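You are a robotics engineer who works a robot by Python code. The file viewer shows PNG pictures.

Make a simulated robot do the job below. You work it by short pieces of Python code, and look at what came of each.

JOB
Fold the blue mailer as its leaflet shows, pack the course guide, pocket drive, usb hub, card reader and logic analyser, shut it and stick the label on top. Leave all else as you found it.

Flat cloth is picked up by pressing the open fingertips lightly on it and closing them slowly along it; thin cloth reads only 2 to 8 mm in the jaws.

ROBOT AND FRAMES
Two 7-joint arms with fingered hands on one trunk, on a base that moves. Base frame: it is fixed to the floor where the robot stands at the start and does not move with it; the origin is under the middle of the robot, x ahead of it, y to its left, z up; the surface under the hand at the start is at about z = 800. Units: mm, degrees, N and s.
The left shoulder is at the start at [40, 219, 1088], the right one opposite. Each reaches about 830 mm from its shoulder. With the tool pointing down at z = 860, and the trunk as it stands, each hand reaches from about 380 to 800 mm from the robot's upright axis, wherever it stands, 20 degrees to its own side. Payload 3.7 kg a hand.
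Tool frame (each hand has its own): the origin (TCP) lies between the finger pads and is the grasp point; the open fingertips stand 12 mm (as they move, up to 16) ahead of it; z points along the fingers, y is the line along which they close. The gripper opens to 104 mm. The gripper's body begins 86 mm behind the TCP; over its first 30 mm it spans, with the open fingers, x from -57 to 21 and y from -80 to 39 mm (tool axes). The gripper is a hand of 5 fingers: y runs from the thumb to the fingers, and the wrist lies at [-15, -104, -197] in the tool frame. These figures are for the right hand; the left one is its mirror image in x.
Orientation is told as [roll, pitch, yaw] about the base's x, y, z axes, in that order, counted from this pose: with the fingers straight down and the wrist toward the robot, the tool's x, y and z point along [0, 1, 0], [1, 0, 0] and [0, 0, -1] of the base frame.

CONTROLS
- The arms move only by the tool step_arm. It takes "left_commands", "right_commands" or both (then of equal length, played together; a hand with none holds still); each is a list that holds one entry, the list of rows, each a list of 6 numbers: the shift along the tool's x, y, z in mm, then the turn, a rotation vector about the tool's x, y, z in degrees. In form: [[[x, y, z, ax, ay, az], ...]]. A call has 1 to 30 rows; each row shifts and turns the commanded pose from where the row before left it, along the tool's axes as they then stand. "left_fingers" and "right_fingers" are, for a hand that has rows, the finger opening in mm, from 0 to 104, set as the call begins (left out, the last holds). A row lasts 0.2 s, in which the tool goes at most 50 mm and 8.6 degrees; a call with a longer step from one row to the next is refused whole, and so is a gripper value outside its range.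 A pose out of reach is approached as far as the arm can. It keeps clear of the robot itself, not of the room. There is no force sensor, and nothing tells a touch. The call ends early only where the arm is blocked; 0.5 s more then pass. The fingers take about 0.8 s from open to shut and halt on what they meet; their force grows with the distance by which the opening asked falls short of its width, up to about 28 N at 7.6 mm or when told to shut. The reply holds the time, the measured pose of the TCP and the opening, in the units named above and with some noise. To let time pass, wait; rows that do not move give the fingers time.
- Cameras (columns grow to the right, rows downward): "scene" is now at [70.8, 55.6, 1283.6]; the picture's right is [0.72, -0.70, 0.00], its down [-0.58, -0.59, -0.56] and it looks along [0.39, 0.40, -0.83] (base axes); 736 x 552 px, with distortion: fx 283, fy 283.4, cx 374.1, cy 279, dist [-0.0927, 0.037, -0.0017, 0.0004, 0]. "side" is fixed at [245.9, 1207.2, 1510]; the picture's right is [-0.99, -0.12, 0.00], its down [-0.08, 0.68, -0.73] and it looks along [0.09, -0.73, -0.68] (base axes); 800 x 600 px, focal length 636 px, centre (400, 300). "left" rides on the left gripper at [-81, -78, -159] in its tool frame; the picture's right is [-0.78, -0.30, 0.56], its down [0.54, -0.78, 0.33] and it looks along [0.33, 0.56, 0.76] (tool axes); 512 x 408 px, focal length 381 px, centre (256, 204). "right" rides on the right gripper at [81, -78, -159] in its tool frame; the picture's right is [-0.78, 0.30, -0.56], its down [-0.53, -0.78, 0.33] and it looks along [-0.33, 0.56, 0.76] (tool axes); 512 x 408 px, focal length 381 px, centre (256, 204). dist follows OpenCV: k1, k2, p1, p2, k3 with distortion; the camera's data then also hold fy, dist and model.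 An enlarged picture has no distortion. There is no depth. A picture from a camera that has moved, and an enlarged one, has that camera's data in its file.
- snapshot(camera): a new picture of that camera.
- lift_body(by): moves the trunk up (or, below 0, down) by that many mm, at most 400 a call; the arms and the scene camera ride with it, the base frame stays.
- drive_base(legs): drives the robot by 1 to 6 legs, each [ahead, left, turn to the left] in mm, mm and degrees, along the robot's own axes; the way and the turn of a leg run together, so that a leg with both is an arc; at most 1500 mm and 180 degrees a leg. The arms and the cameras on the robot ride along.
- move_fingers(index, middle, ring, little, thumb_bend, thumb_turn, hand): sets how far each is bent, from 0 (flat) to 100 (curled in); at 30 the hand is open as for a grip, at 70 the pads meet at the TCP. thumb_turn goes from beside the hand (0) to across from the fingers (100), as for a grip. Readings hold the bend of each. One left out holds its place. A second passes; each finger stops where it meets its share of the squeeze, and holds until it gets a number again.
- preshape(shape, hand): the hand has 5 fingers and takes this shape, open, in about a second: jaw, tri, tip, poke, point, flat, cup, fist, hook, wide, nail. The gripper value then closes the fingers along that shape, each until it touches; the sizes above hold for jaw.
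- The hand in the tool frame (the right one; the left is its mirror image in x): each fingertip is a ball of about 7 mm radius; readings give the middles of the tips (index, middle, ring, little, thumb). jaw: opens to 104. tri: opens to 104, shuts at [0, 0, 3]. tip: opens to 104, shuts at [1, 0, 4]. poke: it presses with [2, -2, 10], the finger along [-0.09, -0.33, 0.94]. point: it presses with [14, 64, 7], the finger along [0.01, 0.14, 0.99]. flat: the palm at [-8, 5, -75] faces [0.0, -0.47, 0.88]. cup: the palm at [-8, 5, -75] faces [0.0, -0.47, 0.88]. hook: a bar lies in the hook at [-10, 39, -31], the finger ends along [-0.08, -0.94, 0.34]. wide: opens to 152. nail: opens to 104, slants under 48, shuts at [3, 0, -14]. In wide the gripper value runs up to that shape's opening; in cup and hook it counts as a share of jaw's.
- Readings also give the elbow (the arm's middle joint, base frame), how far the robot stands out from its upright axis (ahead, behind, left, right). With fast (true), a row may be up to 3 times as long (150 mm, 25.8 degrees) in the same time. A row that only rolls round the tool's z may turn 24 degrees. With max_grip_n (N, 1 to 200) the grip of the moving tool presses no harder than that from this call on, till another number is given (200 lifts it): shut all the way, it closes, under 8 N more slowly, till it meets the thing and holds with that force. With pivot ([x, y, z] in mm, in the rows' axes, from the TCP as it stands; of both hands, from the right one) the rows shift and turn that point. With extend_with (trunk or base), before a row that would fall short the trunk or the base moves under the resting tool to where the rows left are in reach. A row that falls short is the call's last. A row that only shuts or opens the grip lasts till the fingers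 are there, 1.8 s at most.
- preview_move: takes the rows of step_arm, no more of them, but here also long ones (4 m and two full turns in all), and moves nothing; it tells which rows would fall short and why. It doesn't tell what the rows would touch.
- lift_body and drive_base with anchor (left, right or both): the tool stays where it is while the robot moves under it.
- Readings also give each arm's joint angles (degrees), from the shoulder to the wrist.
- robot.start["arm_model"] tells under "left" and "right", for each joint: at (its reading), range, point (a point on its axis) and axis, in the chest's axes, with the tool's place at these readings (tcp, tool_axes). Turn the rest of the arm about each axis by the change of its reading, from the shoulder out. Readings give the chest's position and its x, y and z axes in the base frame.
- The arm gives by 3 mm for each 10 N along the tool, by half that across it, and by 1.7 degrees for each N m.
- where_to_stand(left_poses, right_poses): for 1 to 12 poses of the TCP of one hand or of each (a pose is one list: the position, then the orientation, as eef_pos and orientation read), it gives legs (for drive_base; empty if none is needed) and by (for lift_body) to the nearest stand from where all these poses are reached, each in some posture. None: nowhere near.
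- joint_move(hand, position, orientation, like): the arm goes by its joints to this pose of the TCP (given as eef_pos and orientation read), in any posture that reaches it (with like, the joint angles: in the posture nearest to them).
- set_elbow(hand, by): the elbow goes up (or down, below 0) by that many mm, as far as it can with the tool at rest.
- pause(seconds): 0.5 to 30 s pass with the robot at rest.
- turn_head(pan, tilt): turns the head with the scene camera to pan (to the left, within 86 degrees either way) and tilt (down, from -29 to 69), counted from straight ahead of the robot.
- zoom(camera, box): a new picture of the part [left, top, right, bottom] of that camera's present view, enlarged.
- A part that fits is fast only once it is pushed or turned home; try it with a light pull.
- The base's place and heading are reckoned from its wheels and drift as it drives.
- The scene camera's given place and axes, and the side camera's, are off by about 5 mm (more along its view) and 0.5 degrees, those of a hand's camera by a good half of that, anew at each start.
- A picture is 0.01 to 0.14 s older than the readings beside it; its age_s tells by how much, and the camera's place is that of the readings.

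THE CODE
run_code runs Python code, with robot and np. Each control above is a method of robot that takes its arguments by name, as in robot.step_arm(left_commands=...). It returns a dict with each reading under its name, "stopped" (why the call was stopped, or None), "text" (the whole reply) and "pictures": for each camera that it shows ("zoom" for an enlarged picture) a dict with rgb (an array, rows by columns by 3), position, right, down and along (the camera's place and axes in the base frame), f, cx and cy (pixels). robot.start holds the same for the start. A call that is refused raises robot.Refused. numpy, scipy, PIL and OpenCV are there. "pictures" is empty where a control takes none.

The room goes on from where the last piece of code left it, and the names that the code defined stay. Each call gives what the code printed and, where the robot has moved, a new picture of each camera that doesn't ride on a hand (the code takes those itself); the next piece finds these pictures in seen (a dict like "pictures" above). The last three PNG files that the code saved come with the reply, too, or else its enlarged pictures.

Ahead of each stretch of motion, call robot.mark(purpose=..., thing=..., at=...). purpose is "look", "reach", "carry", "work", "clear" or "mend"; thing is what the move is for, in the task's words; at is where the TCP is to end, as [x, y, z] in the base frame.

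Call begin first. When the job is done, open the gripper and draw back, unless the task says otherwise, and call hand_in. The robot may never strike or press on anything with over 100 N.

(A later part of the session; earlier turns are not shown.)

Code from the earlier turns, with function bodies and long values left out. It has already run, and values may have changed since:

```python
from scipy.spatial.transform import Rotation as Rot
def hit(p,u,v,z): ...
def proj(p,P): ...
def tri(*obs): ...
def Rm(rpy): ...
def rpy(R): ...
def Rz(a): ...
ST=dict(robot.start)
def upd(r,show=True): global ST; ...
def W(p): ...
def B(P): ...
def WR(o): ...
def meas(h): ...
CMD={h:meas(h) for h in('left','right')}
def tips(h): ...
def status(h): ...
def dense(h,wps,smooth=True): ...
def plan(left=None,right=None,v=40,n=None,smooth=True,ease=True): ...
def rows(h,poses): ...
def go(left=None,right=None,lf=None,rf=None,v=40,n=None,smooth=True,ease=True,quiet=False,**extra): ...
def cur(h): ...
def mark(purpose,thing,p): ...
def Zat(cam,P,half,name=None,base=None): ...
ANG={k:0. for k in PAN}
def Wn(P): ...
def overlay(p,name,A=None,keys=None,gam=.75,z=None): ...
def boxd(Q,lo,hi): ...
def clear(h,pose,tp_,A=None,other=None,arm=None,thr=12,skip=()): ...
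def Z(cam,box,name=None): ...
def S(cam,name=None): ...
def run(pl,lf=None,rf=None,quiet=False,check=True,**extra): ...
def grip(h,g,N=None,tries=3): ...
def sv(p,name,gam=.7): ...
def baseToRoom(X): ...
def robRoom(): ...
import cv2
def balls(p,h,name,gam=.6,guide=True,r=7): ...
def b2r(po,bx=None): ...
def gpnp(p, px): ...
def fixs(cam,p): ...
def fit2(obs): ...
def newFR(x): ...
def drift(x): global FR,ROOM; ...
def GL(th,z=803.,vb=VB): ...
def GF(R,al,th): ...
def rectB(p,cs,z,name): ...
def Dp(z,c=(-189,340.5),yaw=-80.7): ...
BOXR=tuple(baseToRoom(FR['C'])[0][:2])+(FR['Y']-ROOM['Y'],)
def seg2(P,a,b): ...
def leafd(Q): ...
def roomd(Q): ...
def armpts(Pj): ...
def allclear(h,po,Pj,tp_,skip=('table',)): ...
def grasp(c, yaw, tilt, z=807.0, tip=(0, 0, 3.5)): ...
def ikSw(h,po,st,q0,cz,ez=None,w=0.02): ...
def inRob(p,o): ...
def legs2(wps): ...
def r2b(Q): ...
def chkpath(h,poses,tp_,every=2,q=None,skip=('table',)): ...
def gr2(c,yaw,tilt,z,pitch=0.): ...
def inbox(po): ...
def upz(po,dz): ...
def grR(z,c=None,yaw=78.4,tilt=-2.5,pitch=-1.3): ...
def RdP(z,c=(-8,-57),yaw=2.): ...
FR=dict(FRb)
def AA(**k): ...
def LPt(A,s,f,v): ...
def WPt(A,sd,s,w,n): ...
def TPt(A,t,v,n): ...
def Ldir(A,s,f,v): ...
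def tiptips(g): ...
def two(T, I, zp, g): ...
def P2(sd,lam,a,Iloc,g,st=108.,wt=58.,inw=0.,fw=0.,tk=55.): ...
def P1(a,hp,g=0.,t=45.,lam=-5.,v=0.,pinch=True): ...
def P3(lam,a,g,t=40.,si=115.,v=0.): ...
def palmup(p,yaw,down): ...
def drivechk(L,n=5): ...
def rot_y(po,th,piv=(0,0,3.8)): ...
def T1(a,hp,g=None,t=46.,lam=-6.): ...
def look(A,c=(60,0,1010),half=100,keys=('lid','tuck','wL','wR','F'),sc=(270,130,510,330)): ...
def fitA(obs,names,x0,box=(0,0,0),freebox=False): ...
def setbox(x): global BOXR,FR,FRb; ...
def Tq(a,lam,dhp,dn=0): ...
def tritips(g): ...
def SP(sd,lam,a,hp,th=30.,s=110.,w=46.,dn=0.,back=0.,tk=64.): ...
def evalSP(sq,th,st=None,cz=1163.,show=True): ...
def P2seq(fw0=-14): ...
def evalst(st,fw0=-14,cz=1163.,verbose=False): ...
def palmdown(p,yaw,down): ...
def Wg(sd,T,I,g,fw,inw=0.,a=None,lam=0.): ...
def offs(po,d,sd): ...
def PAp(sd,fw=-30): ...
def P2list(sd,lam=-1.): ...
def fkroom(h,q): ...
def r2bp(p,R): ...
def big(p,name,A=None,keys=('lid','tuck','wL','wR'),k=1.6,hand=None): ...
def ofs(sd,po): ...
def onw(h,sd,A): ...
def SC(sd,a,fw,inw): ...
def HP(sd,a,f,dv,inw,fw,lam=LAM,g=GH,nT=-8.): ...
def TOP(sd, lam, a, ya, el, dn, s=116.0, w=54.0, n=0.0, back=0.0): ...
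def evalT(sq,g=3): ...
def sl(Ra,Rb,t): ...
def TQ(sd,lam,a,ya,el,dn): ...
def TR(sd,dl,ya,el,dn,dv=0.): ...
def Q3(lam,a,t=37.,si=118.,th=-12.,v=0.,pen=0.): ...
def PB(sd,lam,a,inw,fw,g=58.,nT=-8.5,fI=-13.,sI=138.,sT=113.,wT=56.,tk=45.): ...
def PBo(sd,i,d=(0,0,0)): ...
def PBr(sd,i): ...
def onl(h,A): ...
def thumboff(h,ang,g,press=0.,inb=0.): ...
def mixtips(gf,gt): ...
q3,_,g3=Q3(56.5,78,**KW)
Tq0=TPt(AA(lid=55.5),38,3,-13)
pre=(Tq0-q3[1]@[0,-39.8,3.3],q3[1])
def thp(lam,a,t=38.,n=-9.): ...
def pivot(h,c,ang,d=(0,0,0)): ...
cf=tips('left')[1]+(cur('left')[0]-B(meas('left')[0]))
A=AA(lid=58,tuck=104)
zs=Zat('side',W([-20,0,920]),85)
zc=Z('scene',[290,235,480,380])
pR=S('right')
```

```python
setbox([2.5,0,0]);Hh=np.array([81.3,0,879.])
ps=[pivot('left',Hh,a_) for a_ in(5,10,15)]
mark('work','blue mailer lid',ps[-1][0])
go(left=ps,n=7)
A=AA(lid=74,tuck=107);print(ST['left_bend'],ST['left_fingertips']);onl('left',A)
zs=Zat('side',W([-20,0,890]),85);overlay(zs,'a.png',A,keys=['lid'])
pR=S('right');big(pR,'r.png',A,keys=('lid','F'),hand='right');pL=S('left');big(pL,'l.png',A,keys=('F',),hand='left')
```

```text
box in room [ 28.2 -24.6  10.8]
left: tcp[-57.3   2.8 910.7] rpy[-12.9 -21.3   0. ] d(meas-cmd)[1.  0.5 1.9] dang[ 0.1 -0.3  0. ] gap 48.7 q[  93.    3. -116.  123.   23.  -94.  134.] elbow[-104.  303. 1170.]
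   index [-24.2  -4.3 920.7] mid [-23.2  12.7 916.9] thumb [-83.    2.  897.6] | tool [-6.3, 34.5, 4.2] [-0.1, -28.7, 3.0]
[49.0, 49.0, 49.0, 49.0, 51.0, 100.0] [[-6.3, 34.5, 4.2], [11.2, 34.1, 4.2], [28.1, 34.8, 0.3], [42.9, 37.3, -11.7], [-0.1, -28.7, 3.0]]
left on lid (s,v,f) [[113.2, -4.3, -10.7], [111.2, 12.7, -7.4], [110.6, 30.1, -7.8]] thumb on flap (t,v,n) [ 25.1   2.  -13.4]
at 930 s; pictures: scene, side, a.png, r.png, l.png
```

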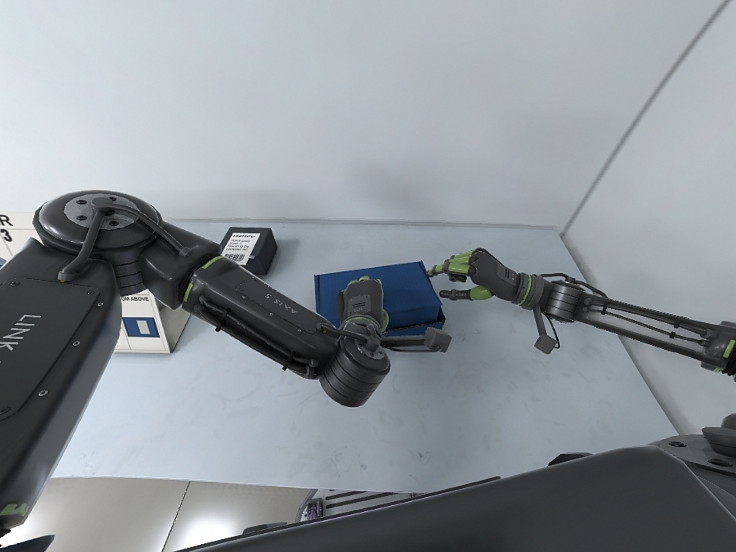

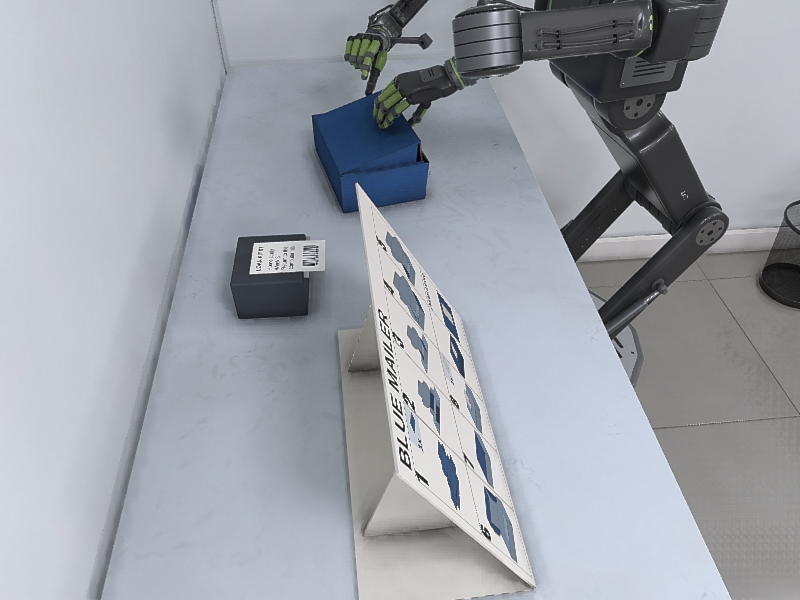

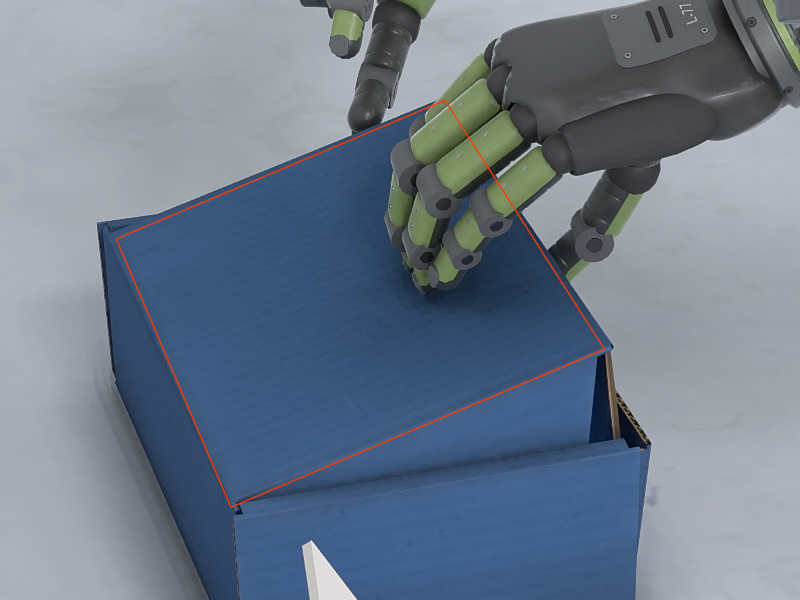

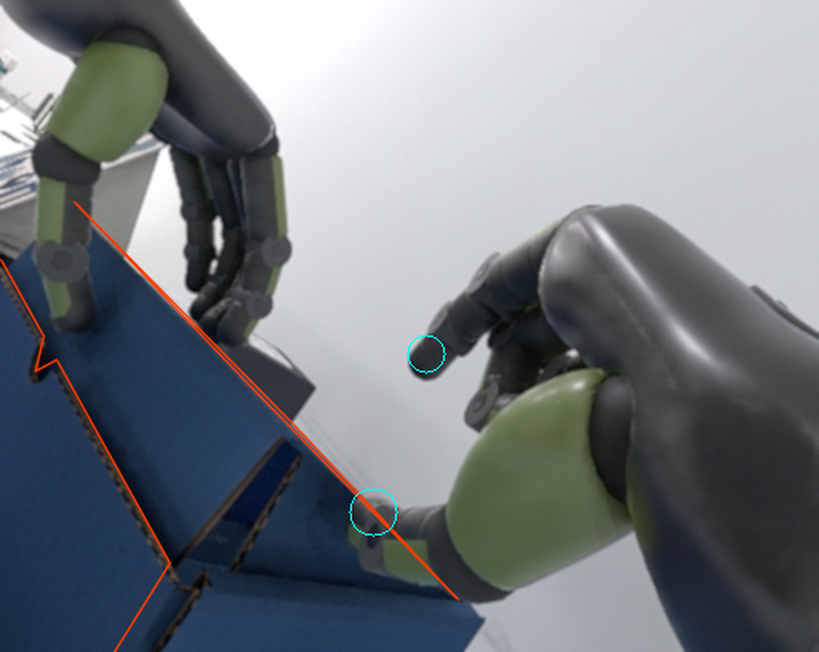

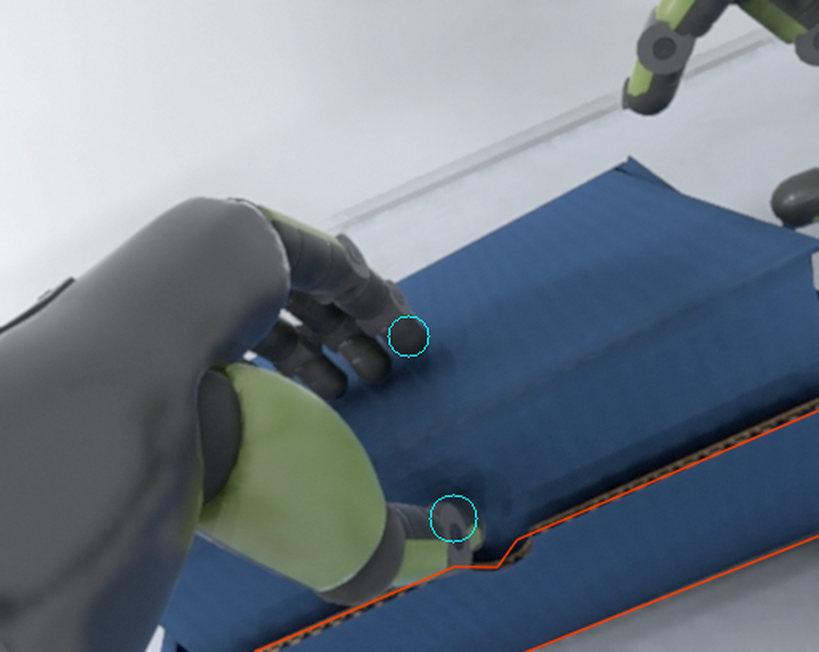

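```python
setbox([2.,0,0])
r=upd(robot.move_fingers(thumb_bend=28,hand='left'));print(ST['left_bend'],ST['left_fingertips']);print(tips('left'))
pc,Rc_=cur('left');off=pc-B(meas('left')[0]);cf=tips('left')[1]+off
def prs(lam,dp):
    c=LPt(AA(lid=lam),111,-8.5,12.7)+[0,0,0];R=Rot.from_euler('y',dp,degrees=True).as_matrix()@Rc_
    return c-R@np.array(ST['left_fingertips'][1]),R
ps=[prs(80,3),prs(86,6),prs(92,8)]
for (po,lam) in zip(ps,(80,86,91)): print(po[0].round(),rpy(po[1]).round(),clear('left',po,mixtips(54,108),AA(lid=lam,tuck=90),other=('right',cur('right'),tiptips(44)),thr=20,skip=('floor','lid')))
mark('work','blue mailer lid',ps[-1][0])
go(left=ps,n=7)
A=AA(lid=90,tuck=90);print(ST['left_bend'],ST['left_fingertips']);onl('left',A)
zs=Zat('side',W([-10,0,870]),80);sv(zs,'a.png')
pR=S('right');big(pR,'r.png',A,keys=('lid',),hand='right');pL=S('left');sv(pL,'l.png')
```

```text
box in room [ 30.2 -24.2  10.8]
[49.0, 49.0, 49.0, 49.0, 33.0, 97.0] [[-6.3, 34.5, 4.2], [10.8, 33.7, 4.6], [28.1, 34.8, 0.3], [42.9, 37.3, -11.7], [0.0, -60.8, 0.6]]
[[ -26.3   -4.3  920.7]
 [ -25.5   12.3  916.5]
 [ -24.6   30.1  917.2]
 [ -25.4   47.2  926. ]
 [-115.9    2.7  888.1]]
[-60.   3. 903.] [-13. -18.  -0.] {}
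[-63.   3. 893.] [-13. -15.  -0.] {}
[-64.   3. 883.] [-13. -13.  -0.] {}
left: tcp[-65.    3.9 885.8] rpy[-12.9 -13.2   0.1] d(meas-cmd)[-0.9  0.7  2.8] dang[ 0.1 -0.2  0.1] gap 80.9 q[  92.    5. -115.  121.   28.  -87.  132.] elbow[-104.  312. 1158.]
   index [-30.8  -3.1 891.1] mid [-30.8  13.7 887.1] thumb [-124.     3.6  871.3] | tool [-6.3, 34.5, 4.2] [0.0, -60.8, 0.6]
[49.0, 50.0, 49.0, 49.0, 33.0, 97.0] [[-6.3, 34.5, 4.2], [11.0, 33.6, 4.2], [28.1, 34.8, 0.3], [42.9, 37.3, -11.7], [0.0, -60.8, 0.6]]
left on lid (s,v,f) [[112.3, -3.1, -11.8], [112.3, 13.7, -7.9], [111.2, 31.3, -8.1]] thumb on flap (t,v,n) [  8.2   3.6 -47.7]
at 932 s; pictures: scene, side, a.png, r.png, l.png
```

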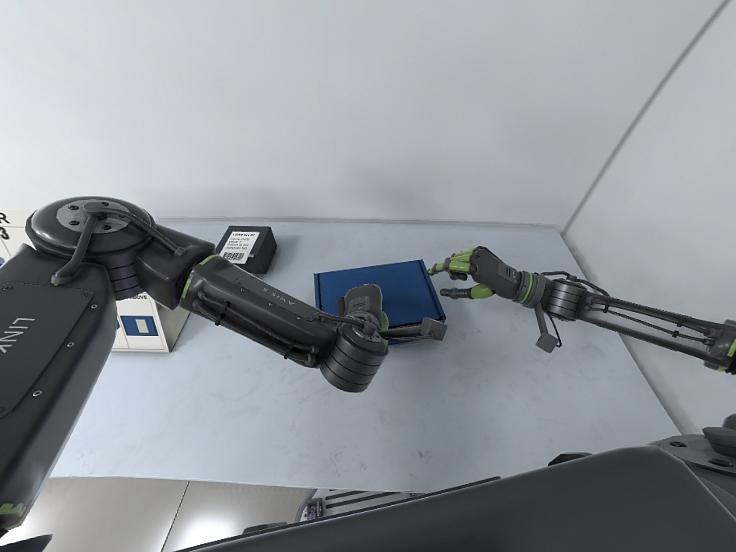

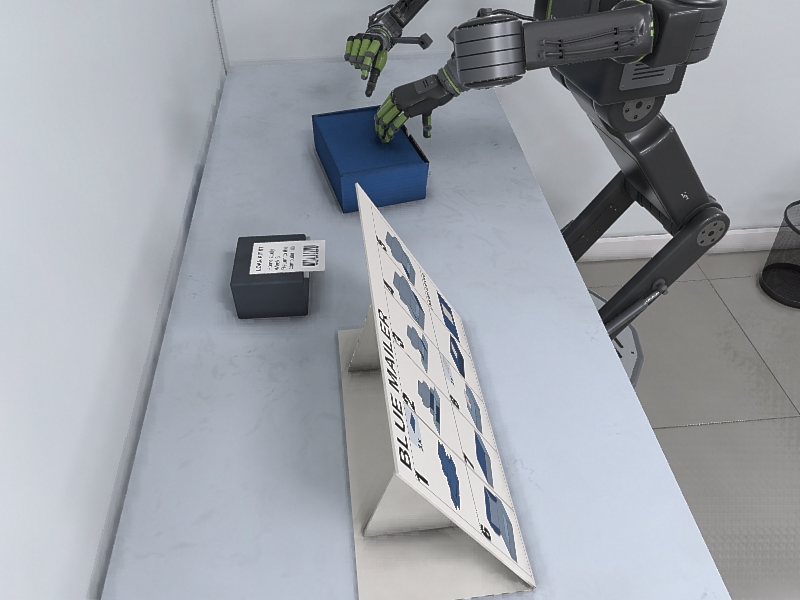

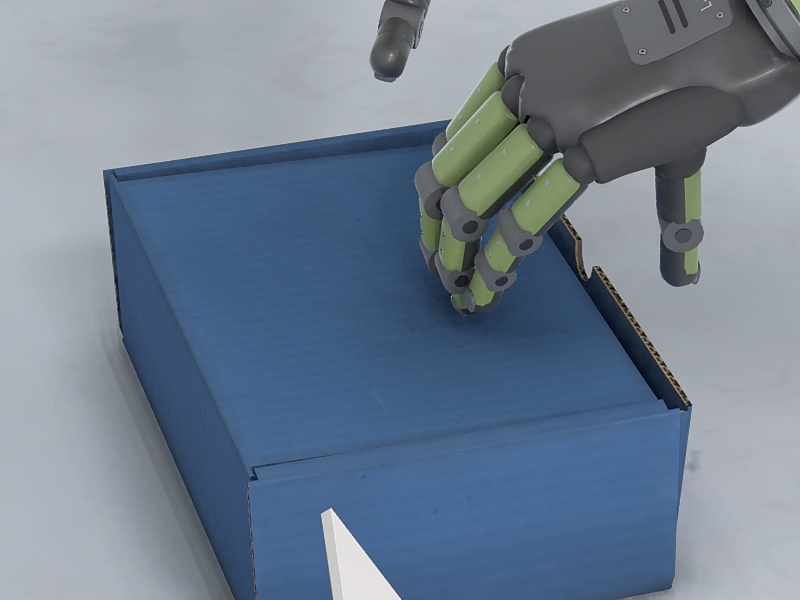

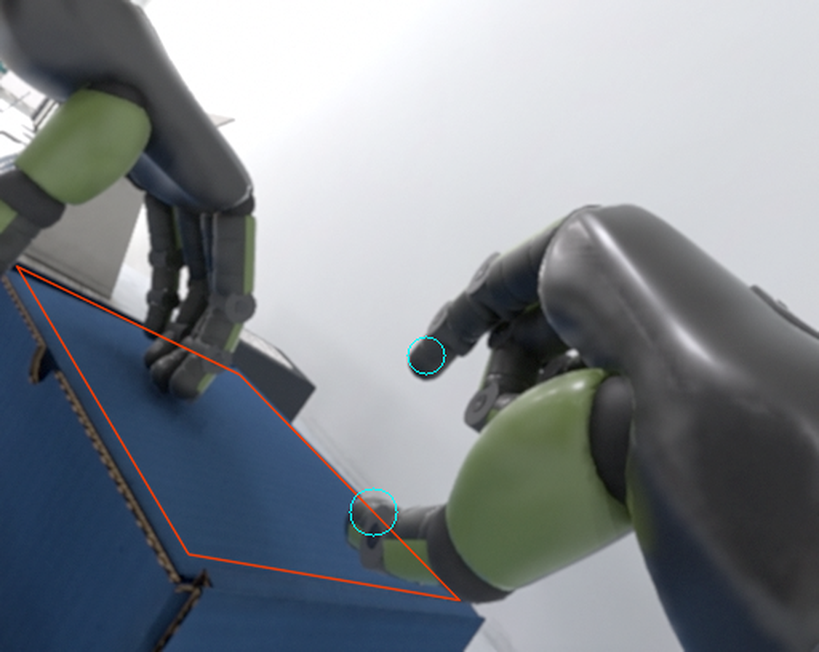

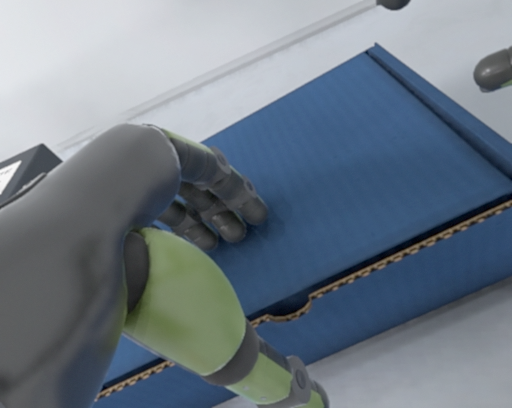

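```python
pc,Rc_=cur('left')
mark('clear','blue mailer lid',pc+[0,20,42])
go(left=[(pc+[0,1,10],Rc_),(pc+[0,20,42],Rc_)],n=5)
zs=Zat('side',W([-10,0,870]),80);sv(zs,'a.png')
lab=r2b([175,327,870]);z2=Zat('side',W(lab),65);sv(z2,'a2.png');z3=Zat('scene',W(lab),45);sv(z3,'a3.png')
```

```text
left: tcp[-67.3  23.8 924.9] rpy[-12.8 -12.8   0.1] d(meas-cmd)[-3.2  0.6 -0.1] dang[0.2 0.2 0.1] gap 80.9 q[  96.   10. -111.  127.   33.  -88.  129.] elbow[-109.  342. 1185.]
   index [-33.   16.8 929.9] mid [-36.5  33.5 925.2] thumb [-126.4   23.6  910.9] | tool [-6.3, 34.5, 4.2] [0.0, -60.8, 0.6]
at 934 s; pictures: scene, side, a.png, a2.png, a3.png
```

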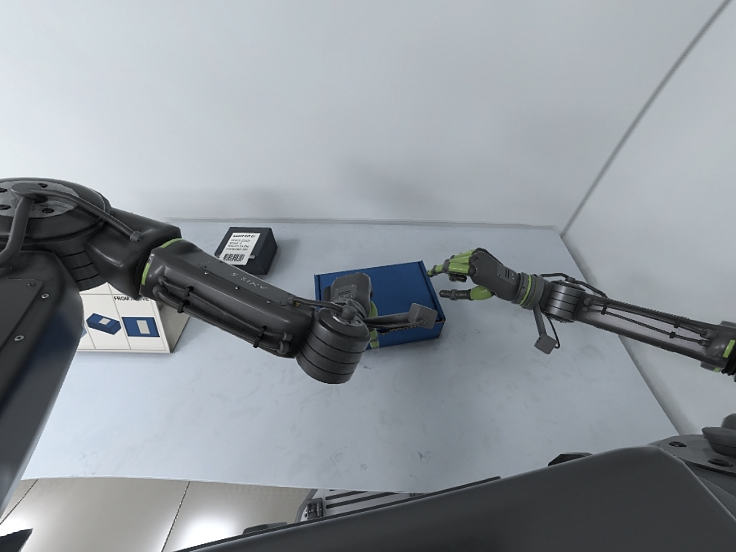

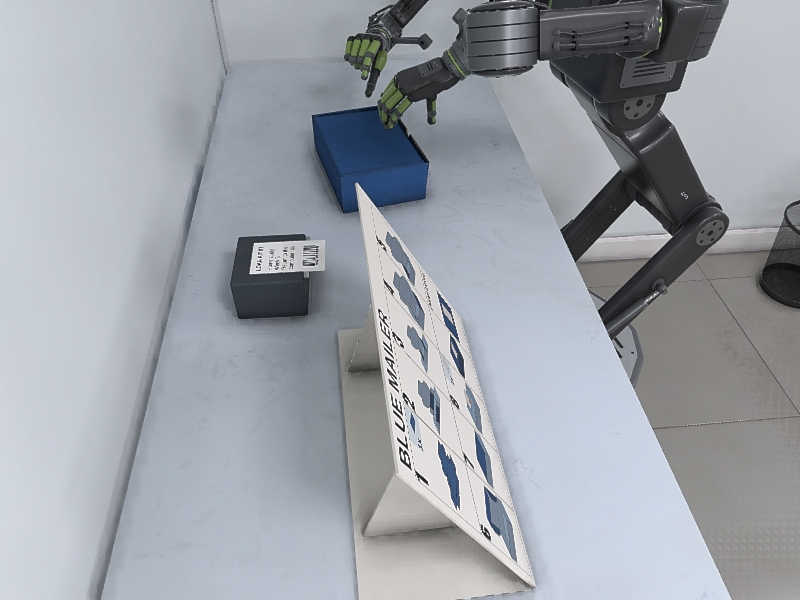

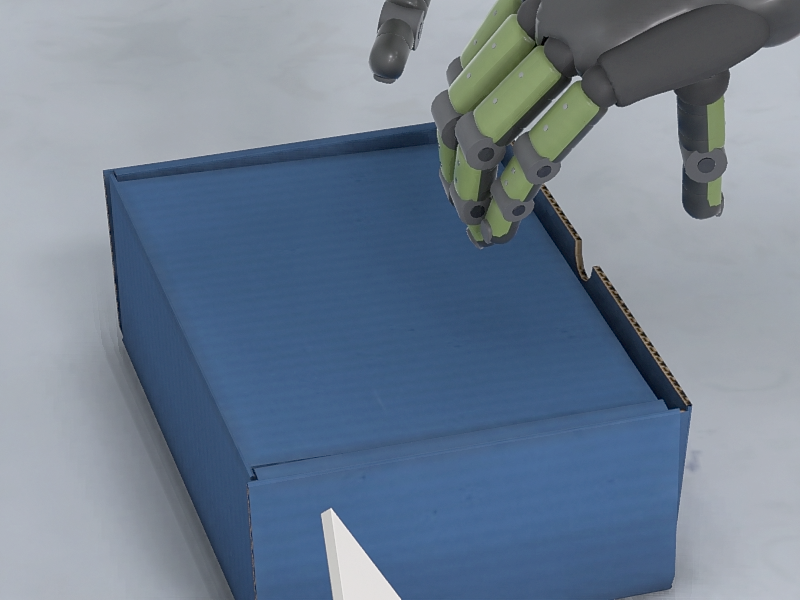

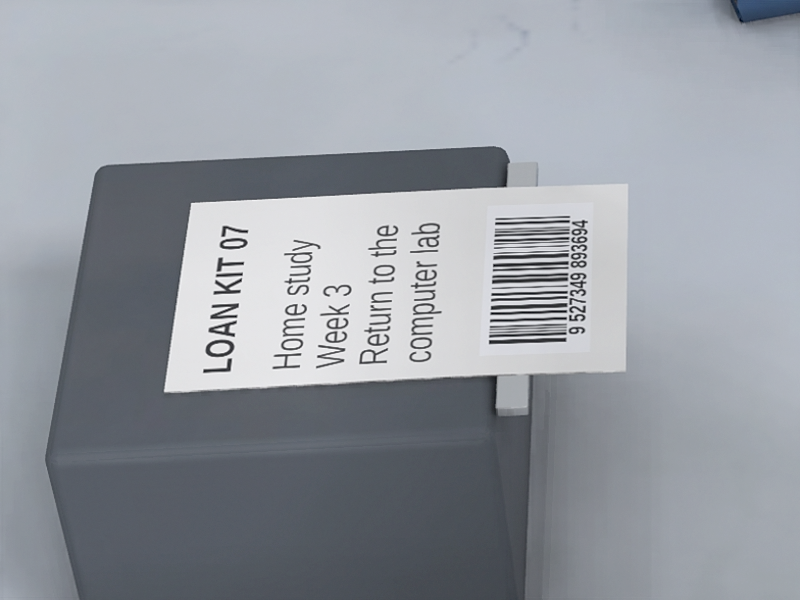

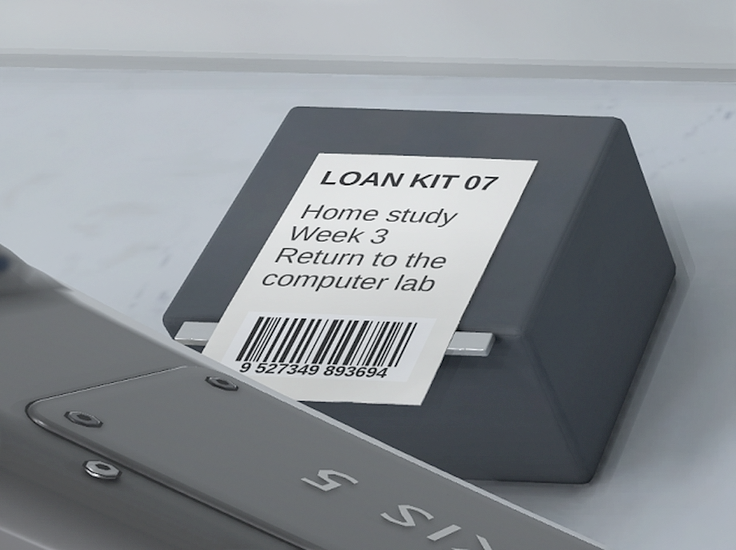

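```python
z4=Z('scene',[75,285,180,360]);sv(z4,'a.png',1.)
for n_,a_,b_ in[('farL',(164,392),(317,153)),('farR',(191,203),(538,161)),('nearR',(628,184),(421,405))]:
    X,e=tri((z2,*a_),(z3,*b_));print(n_,baseToRoom(X)[0].round(1),e)
print('scene only',[baseToRoom(hit(z3,*c,876.))[0].round(1) for c in[(317,153),(538,161),(421,405)]],'bar front',baseToRoom(hit(z3,489,347,875.))[0].round(1))
print('side only',[baseToRoom(hit(z2,*c,876.))[0].round(1) for c in[(164,392),(191,203),(628,184),(626,372)]],'bar front',baseToRoom(hit(z2,529,408,875.))[0].round(1))
z5=Z('side',[290,232,334,278]);sv(z5,'a2.png',1.3)
```

```text
farL [231.6 364.5 876.7] [0.3, 0.3]
farR [230.  288.  876.2] [0.2, 0.2]
nearR [116.3 290.6 875.4] [0.3, 0.3]
scene only [array([231.9, 365. , 876. ]), array([229.9, 288.1, 876. ]), array([115.4, 290.2, 876. ])] bar front [141.8 277.8 875. ]
side only [array([232.1, 363.4, 876. ]), array([230.3, 287.5, 876. ]), array([116.5, 291.1, 876. ]), array([118.3, 367.4, 876. ])] bar front [142.3 377.5 875. ]
at 934 s; pictures: a.png, a2.png
```

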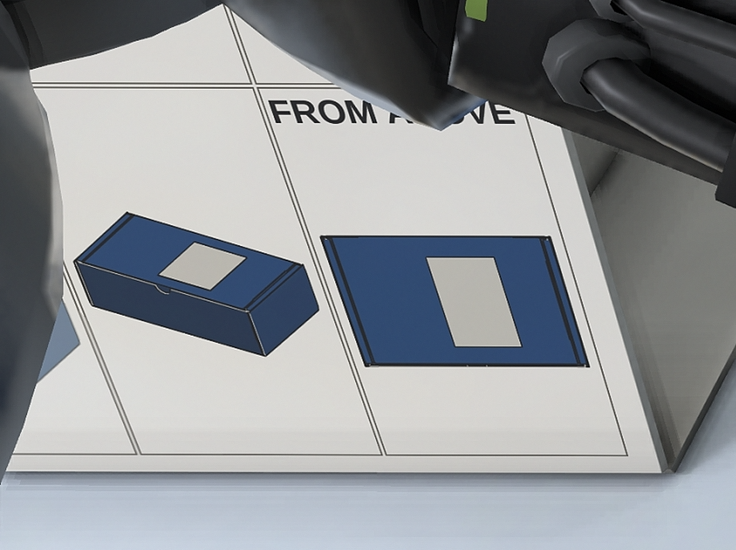

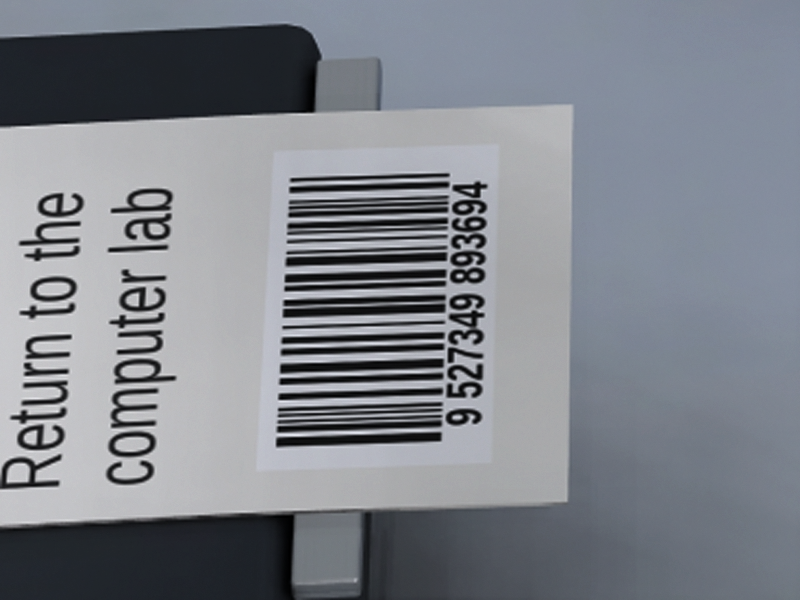

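```python
Hm=cv2.getPerspectiveTransform(np.float32([(320,236),(551,236),(590,367),(366,366)]),np.float32([(82.8,128),(82.8,-128),(-82.8,-128),(-82.8,128)]))
LT=cv2.perspectiveTransform(np.float32([[(426,257),(494,257),(521,347),(455,347)]]),Hm)[0];print(LT.round(1),LT.mean(0))
ANG.update(lid=91.,tuck=90.,wL=89.,wR=89.)
def rb(po): return r2bp(*po)
def PD(p,yaw,down):
    R=Rz(yaw)@Rm([0,-(90-down),0]);return np.array(p,float)-R@[0,-3.,3.5],R
GL=rb(PD((130.5,328.6,875.6),-1.4,32));HL=rb(PD((88,329.5,877),-1.4,32))
pc,Rc_=cur('left')
wl=[(r2b([-10,170,935]),sl(Rc_,HL[1],.45)),(r2b([45,295,898]),sl(Rc_,HL[1],.9)),HL]
pl=plan(left=wl,v=42);print(len(pl['left']))
PLc=PD((-46,-18,897),0,32)
rest=[GL,(GL[0]+[-15,0,45],GL[1]),(GL[0]+[-60,-40,120],sl(GL[1],PLc[1],.2)),(PLc[0]+[60,60,110],PLc[1]),(PLc[0]+[50,0,90],PLc[1]),PLc]
sav=dict(CMD);CMD['left']=pl['left'][-1];pl2=plan(left=rest,v=48,ease=False);CMD.update(sav)
ps=pl['left']+pl2['left'];print(len(ps))
print(robot.preview_move(left_commands=[rows('left',ps[:30])])['text'][:400])
def roomd(Q):
    Lb=(Q-[BOXR[0],BOXR[1],0])@Rz(BOXR[2])
    return {'leaflet':leafd(Q),'disp':np.minimum(boxd(Q,(149,266,800),(262,394,877)),boxd(Q,(141,276,870),(150,379,876))),'back':388-Q[:,0],'table':boxd(Q,(-312,-590,760),(368,900,800)),'box':boxd(Lb,(-89,-128,800),(83,128,882))}
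chkpath('left',ps,tiptips(40),every=2,skip=())
```

```text
[[ 56.8  17.7]
 [ 56.9 -57.9]
 [-57.1 -56.6]
 [-57.5  18.5]] [ -0.2 -19.6]
11
24
every row is in reach
left fingertips at the last pose, as now bent (base frame): [[441.0, 40.0, 928.0], [432.0, 55.0, 925.0], [425.0, 71.0, 931.0], [410.0, 81.0, 939.0], [390.0, 25.0, 849.0]]
0 [-37.   3. 927.] e0 [85, 16, -103, 129, 25, -93, 119] elb [-152.  319. 1132.] {'hand-box': 28, 'hand-table': 110, 'arm-leaflet': 178}
2 [-29.  78. 934.] e0 [71, 34, -94, 136, 7, -91, 101] elb [-219.  396. 1069.] {'hand-box': 31, 'hand-table': 113, 'arm-box': 176}
4 [-12. 160. 935.] e0 [55, 52, -82, 137, -8, -73, 91] elb [-316.  454. 1043.] {'hand-box': 64, 'hand-table': 110, 'arm-table': 175}
6 [ 14. 238. 921.] e0 [39, 62, -71, 128, -29, -51, 98] elb [-389.  475. 1039.] {'hand-table': 92, 'hand-disp': 120, 'hand-box': 128}
8 [ 54. 306. 894.] e0 [23, 59, -54, 109, -62, -34, 119] elb [-415.  461. 1003.] {'hand-leaflet': 56, 'hand-table': 58, 'hand-disp': 71}
10 [ 87. 330. 881.] e0 [18, 50, -41, 97, -80, -24, 130] elb [-410.  432.  962.] {'hand-leaflet': 32, 'hand-disp': 38, 'hand-table': 44}
12 [112. 325. 930.] e0 [20, 46, -34, 100, -55, -18, 103] elb [-392.  424.  955.] {'hand-leaflet': 37, 'hand-disp': 43, 'arm-leaflet': 74}
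14 [  77.  276. 1000.] e0 [27, 53, -42, 119, -32, -38, 84] elb [-389.  449.  989.] {'hand-leaflet': 94, 'hand-disp': 118, 'arm-table': 136}
16 [  59.  183. 1008.] e0 [27, 37, -49, 127, -35, -57, 69] elb [-347.  389.  934.] {'arm-table': 71, 'hand-box': 113, 'arm-box': 141}
18 [  44.   88. 1011.] e0 [24, 16, -55, 126, -47, -68, 57] elb [-319.  285.  884.] {'arm-table': 17, 'hand-box': 92, 'arm-box': 127}
20 [  35.   -7. 1008.] e0 [22, -2, -63, 115, -62, -74, 55] elb [-308.  187.  872.] {'arm-table': 4, 'hand-box': 89, 'arm-box': 133}
22 [ 13. -54. 942.] e0 [17, -4, -70, 104, -73, -74, 68] elb [-337.  165.  861.] {'arm-table': -2, 'hand-box': 23, 'hand-table': 105}
23 [-13. -51. 901.] e0 [11, -2, -72, 102, -80, -73, 74] elb [-370.  174.  852.] {'hand-box': -9, 'arm-table': 9, 'hand-table': 64}
at 934 s; pictures: scene, side
```

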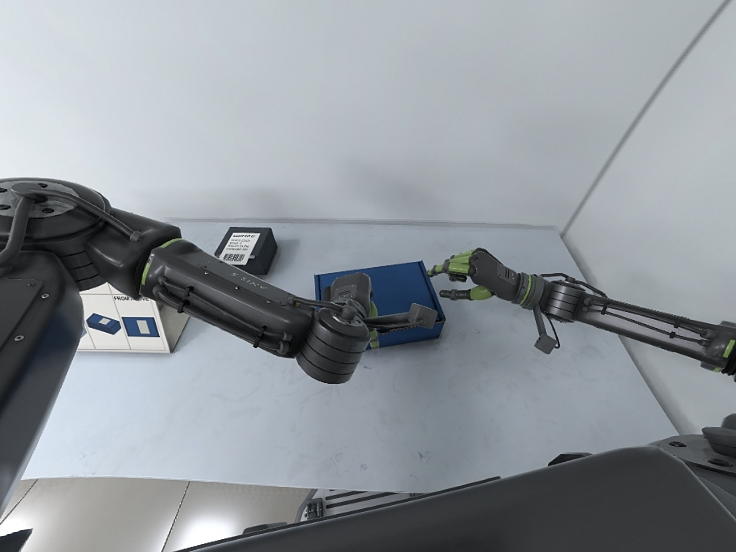

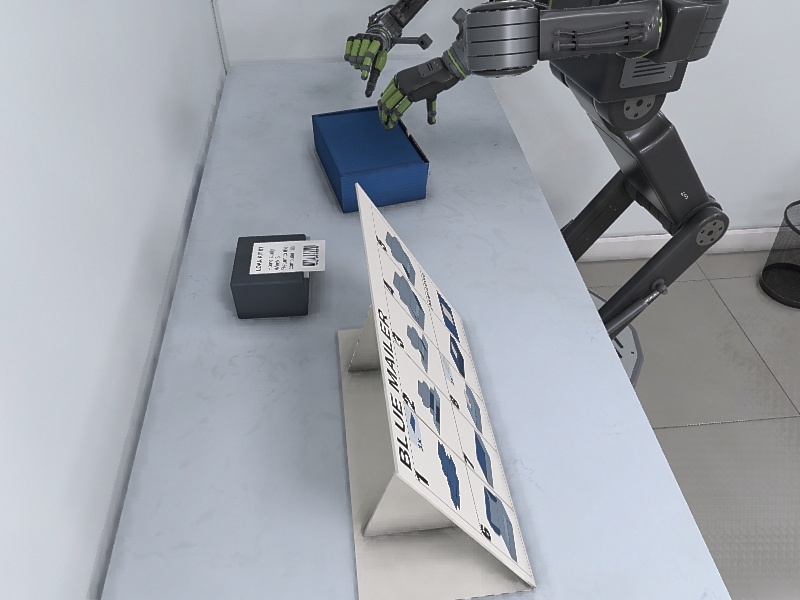

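```python
import time, inspect
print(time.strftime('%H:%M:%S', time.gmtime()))
print(status.__doc__)
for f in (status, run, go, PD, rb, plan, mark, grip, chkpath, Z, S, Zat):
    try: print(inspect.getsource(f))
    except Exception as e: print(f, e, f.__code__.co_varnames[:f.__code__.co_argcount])
status()
print(GL, HL)
print(len(pl))
for q_ in pl: print(np.round(q_[0],1), np.round(rpy(q_[1]),1))
```

```text
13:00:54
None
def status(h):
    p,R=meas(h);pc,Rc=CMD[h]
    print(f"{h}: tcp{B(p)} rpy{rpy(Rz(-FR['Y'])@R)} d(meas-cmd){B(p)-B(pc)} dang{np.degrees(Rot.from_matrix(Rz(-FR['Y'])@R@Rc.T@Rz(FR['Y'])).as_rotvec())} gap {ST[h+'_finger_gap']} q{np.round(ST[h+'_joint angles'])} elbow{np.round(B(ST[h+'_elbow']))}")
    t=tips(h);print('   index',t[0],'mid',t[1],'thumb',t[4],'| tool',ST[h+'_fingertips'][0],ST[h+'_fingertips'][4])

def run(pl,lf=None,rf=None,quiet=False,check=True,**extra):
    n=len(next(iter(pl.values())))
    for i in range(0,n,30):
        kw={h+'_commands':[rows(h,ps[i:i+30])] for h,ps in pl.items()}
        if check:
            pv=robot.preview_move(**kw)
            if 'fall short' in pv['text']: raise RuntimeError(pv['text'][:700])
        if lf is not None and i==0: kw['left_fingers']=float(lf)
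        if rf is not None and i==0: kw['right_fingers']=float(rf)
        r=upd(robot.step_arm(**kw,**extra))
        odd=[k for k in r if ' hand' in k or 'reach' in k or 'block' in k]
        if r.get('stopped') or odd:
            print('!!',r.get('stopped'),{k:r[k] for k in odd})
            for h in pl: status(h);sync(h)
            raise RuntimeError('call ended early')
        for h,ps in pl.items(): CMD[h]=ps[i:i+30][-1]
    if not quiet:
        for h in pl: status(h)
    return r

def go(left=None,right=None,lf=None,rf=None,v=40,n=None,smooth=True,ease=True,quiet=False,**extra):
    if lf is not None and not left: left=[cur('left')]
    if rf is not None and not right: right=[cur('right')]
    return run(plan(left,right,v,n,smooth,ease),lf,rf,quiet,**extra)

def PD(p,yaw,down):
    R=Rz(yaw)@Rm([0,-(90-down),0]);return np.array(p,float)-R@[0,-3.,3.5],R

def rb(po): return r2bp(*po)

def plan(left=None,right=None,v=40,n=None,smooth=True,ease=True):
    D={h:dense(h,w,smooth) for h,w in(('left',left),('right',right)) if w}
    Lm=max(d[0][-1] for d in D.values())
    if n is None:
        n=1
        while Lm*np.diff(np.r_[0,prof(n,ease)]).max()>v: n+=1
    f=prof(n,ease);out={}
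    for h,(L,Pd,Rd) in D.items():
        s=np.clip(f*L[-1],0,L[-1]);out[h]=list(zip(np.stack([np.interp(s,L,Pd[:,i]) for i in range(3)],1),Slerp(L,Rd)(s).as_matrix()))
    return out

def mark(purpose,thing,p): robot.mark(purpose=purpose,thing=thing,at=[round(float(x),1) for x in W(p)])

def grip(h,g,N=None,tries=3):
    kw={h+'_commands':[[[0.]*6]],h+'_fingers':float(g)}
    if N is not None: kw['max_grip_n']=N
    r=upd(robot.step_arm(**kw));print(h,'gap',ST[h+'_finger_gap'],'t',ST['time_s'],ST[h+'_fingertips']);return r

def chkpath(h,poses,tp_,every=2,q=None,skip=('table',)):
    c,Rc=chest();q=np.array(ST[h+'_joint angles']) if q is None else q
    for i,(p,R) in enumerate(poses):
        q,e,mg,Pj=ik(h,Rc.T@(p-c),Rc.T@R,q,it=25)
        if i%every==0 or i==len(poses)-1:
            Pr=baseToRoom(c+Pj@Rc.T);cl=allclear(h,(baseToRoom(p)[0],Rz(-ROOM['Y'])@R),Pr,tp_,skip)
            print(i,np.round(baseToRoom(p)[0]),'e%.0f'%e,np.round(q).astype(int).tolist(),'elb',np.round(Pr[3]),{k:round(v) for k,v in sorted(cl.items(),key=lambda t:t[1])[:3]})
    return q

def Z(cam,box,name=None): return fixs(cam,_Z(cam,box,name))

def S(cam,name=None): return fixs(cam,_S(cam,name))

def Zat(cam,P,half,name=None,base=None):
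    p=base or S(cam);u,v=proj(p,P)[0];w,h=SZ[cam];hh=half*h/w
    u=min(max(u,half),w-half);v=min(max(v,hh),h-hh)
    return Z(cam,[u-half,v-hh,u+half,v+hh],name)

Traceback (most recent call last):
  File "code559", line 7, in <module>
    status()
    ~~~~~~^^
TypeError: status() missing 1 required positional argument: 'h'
at 934 s; pictures: none, as the robot has not moved
```

```python
status('left');status('right')
print(GL, HL)
print(type(pl), len(pl['left']))
for q_ in pl['left']: print(np.round(B(q_[0]),1), np.round(rpy(Rz(-FR['Y'])@q_[1]),1))
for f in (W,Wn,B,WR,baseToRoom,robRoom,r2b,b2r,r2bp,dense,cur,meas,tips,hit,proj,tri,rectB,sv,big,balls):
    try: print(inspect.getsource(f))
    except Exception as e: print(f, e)
ps=S('scene','a_scene.png'); pd=S('side','a_side.png'); plh=S('left','a_left.png')
```

```text
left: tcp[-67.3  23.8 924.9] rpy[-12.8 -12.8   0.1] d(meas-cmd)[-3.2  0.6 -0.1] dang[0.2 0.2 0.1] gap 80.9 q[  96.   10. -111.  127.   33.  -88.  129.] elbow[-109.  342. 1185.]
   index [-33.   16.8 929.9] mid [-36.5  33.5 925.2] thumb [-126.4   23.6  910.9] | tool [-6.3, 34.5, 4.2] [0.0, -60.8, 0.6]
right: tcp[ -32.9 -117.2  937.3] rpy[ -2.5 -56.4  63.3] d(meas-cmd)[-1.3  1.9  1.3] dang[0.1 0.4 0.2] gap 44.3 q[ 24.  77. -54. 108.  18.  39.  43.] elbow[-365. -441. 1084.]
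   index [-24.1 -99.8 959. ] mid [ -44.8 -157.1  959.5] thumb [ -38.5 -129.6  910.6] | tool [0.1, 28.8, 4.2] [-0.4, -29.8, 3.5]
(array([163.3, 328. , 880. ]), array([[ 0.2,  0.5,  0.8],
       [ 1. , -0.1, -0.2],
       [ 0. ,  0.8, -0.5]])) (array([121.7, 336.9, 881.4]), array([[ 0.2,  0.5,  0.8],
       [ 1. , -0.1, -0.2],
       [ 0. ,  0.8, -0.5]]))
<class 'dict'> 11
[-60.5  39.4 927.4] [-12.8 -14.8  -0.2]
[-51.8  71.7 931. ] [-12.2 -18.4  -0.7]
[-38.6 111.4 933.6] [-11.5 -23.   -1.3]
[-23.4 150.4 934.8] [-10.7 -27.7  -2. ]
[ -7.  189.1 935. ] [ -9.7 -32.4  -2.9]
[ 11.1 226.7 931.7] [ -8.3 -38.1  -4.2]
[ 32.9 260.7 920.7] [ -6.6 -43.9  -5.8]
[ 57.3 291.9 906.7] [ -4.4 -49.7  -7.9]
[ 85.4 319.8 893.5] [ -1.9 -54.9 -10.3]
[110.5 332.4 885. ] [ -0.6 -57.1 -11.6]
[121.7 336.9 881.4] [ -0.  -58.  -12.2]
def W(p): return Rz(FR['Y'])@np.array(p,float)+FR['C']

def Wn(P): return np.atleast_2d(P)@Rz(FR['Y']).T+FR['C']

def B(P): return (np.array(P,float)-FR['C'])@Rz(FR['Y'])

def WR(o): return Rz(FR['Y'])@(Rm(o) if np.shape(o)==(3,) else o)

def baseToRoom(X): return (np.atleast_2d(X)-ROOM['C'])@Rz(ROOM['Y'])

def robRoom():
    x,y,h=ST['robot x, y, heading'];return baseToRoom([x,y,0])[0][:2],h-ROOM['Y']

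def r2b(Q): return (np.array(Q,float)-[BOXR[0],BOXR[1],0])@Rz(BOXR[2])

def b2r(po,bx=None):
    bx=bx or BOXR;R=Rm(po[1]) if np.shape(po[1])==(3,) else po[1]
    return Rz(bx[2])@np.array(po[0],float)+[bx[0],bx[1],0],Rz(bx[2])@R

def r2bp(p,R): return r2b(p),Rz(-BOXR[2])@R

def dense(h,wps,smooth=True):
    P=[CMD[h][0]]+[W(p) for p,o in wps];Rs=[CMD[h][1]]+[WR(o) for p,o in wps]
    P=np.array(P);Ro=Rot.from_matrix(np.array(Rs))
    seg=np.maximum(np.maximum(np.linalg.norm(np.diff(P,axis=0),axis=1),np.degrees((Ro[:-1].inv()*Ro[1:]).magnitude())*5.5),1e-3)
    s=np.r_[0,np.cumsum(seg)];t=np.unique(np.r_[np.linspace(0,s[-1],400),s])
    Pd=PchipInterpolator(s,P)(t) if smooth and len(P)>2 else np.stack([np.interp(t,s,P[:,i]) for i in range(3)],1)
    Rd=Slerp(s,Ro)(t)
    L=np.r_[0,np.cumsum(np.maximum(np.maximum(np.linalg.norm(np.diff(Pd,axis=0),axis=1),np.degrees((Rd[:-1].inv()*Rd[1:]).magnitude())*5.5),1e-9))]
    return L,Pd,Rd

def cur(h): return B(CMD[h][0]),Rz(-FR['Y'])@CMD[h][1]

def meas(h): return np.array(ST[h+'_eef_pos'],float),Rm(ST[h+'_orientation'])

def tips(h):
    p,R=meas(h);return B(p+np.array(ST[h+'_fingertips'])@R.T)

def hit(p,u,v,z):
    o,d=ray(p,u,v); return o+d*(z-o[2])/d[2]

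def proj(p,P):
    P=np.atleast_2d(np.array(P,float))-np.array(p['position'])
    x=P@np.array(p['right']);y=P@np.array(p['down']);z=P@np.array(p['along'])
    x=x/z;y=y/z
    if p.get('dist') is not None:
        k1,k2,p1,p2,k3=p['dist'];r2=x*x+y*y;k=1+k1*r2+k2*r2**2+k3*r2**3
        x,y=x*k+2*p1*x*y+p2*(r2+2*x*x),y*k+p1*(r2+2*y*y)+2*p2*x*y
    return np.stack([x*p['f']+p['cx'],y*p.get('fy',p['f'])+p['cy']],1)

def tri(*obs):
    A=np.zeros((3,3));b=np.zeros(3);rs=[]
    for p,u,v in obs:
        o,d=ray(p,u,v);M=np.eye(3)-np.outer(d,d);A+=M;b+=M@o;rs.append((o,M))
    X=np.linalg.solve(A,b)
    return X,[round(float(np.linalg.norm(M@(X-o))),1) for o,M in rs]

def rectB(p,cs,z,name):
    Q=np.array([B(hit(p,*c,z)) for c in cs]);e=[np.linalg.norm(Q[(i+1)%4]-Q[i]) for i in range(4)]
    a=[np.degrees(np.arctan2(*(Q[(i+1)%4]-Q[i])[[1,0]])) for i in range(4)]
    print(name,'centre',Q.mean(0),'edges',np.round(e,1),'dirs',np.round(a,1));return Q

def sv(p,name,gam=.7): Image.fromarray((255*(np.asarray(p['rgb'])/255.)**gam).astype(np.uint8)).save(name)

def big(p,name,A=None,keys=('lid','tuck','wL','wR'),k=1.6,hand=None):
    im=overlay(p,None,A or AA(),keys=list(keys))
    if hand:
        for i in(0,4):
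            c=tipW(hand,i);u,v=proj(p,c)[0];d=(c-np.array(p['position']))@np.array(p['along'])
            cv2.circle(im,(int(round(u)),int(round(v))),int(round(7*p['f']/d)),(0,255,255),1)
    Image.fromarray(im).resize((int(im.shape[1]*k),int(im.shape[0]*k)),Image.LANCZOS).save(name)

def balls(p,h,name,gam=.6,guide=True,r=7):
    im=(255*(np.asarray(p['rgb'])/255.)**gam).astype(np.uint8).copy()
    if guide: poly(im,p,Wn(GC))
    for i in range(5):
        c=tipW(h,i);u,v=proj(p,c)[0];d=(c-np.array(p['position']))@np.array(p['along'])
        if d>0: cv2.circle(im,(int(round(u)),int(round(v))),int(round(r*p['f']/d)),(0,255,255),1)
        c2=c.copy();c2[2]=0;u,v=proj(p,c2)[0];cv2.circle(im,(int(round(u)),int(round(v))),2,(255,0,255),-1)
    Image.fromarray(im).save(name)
at 934 s; pictures: a_scene.png, a_side.png, a_left.png
```

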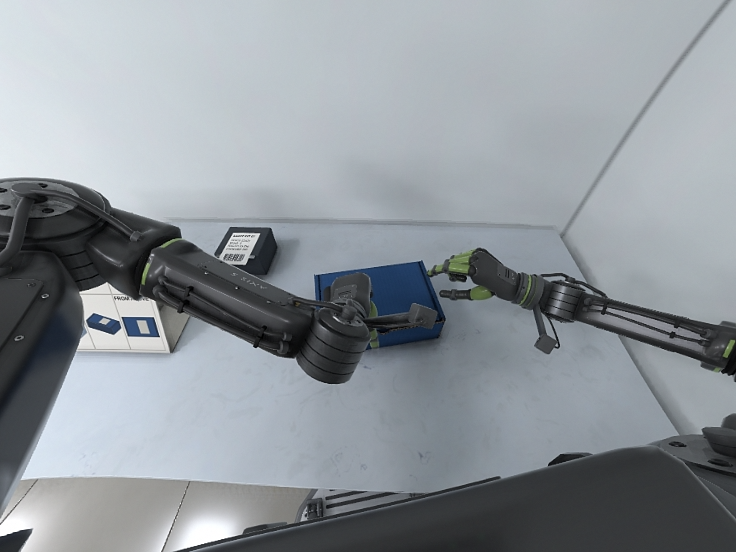

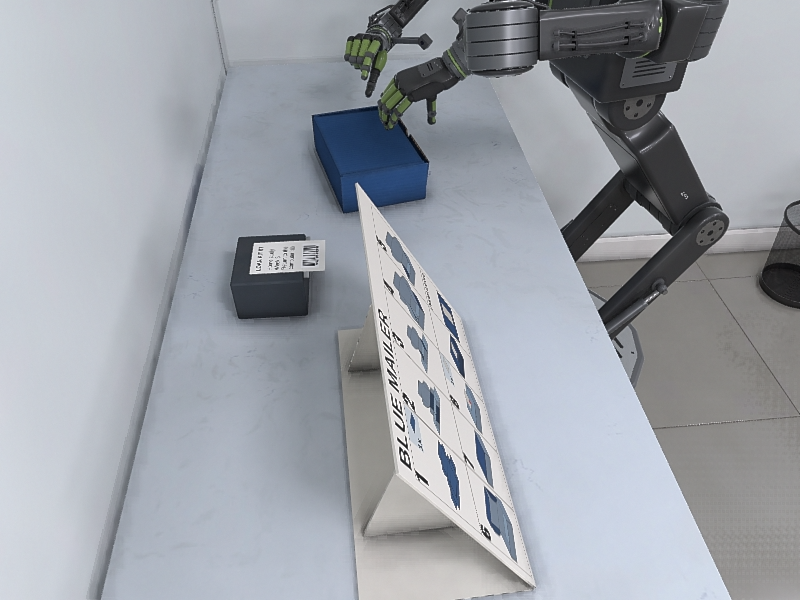

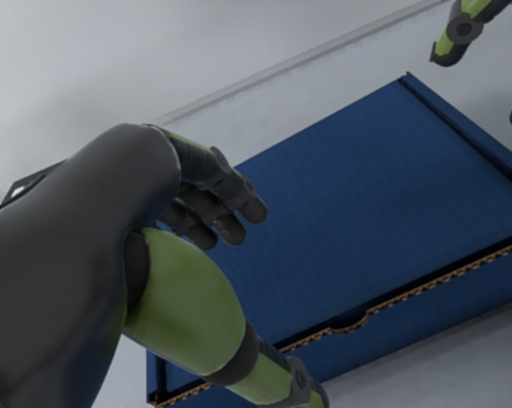

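```python
z1=Z('scene',[70,270,200,367],'z_leaf.png')
z2=Z('side',[220,215,350,313],'z_lab.png')
z3=Z('scene',[200,215,300,290],'z_lab2.png')
chkpath('left',pl['left'],tiptips('left',40) if tiptips.__code__.co_argcount==2 else tiptips(40),every=1,skip=())
```

```text
0 [-37.   3. 927.] e0 [85, 16, -103, 129, 25, -93, 119] elb [-152.  319. 1132.] {'hand-box': 28, 'hand-table': 110, 'arm-leaflet': 178}
1 [-34.  36. 931.] e0 [78, 24, -99, 133, 16, -94, 110] elb [-178.  356. 1099.] {'hand-box': 30, 'hand-table': 112, 'arm-leaflet': 170}
2 [-29.  78. 934.] e0 [71, 34, -94, 136, 7, -91, 101] elb [-219.  396. 1069.] {'hand-box': 31, 'hand-table': 113, 'arm-box': 176}
3 [-21. 119. 935.] e0 [63, 43, -88, 138, -1, -83, 94] elb [-268.  429. 1050.] {'hand-box': 36, 'hand-table': 112, 'arm-box': 174}
4 [-12. 160. 935.] e0 [55, 52, -82, 137, -8, -73, 91] elb [-316.  454. 1043.] {'hand-box': 64, 'hand-table': 110, 'arm-table': 175}
5 [ -1. 201. 932.] e0 [47, 59, -77, 134, -17, -62, 92] elb [-359.  470. 1042.] {'hand-box': 97, 'hand-table': 105, 'hand-disp': 149}
6 [ 14. 238. 921.] e0 [39, 62, -71, 128, -29, -51, 98] elb [-389.  475. 1039.] {'hand-table': 92, 'hand-disp': 120, 'hand-box': 128}
7 [ 32. 273. 907.] e0 [31, 62, -64, 119, -44, -42, 107] elb [-407.  472. 1026.] {'hand-table': 75, 'hand-leaflet': 91, 'hand-disp': 94}
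8 [ 54. 306. 894.] e0 [23, 59, -54, 109, -62, -34, 119] elb [-415.  461. 1003.] {'hand-leaflet': 56, 'hand-table': 58, 'hand-disp': 71}
9 [ 76. 323. 885.] e0 [20, 53, -46, 101, -73, -28, 126] elb [-411.  444.  978.] {'hand-leaflet': 39, 'hand-disp': 48, 'hand-table': 49}
10 [ 87. 330. 881.] e0 [18, 50, -41, 97, -80, -24, 130] elb [-410.  432.  962.] {'hand-leaflet': 32, 'hand-disp': 38, 'hand-table': 44}
at 934 s; pictures: z_leaf.png, z_lab.png, z_lab2.png
```

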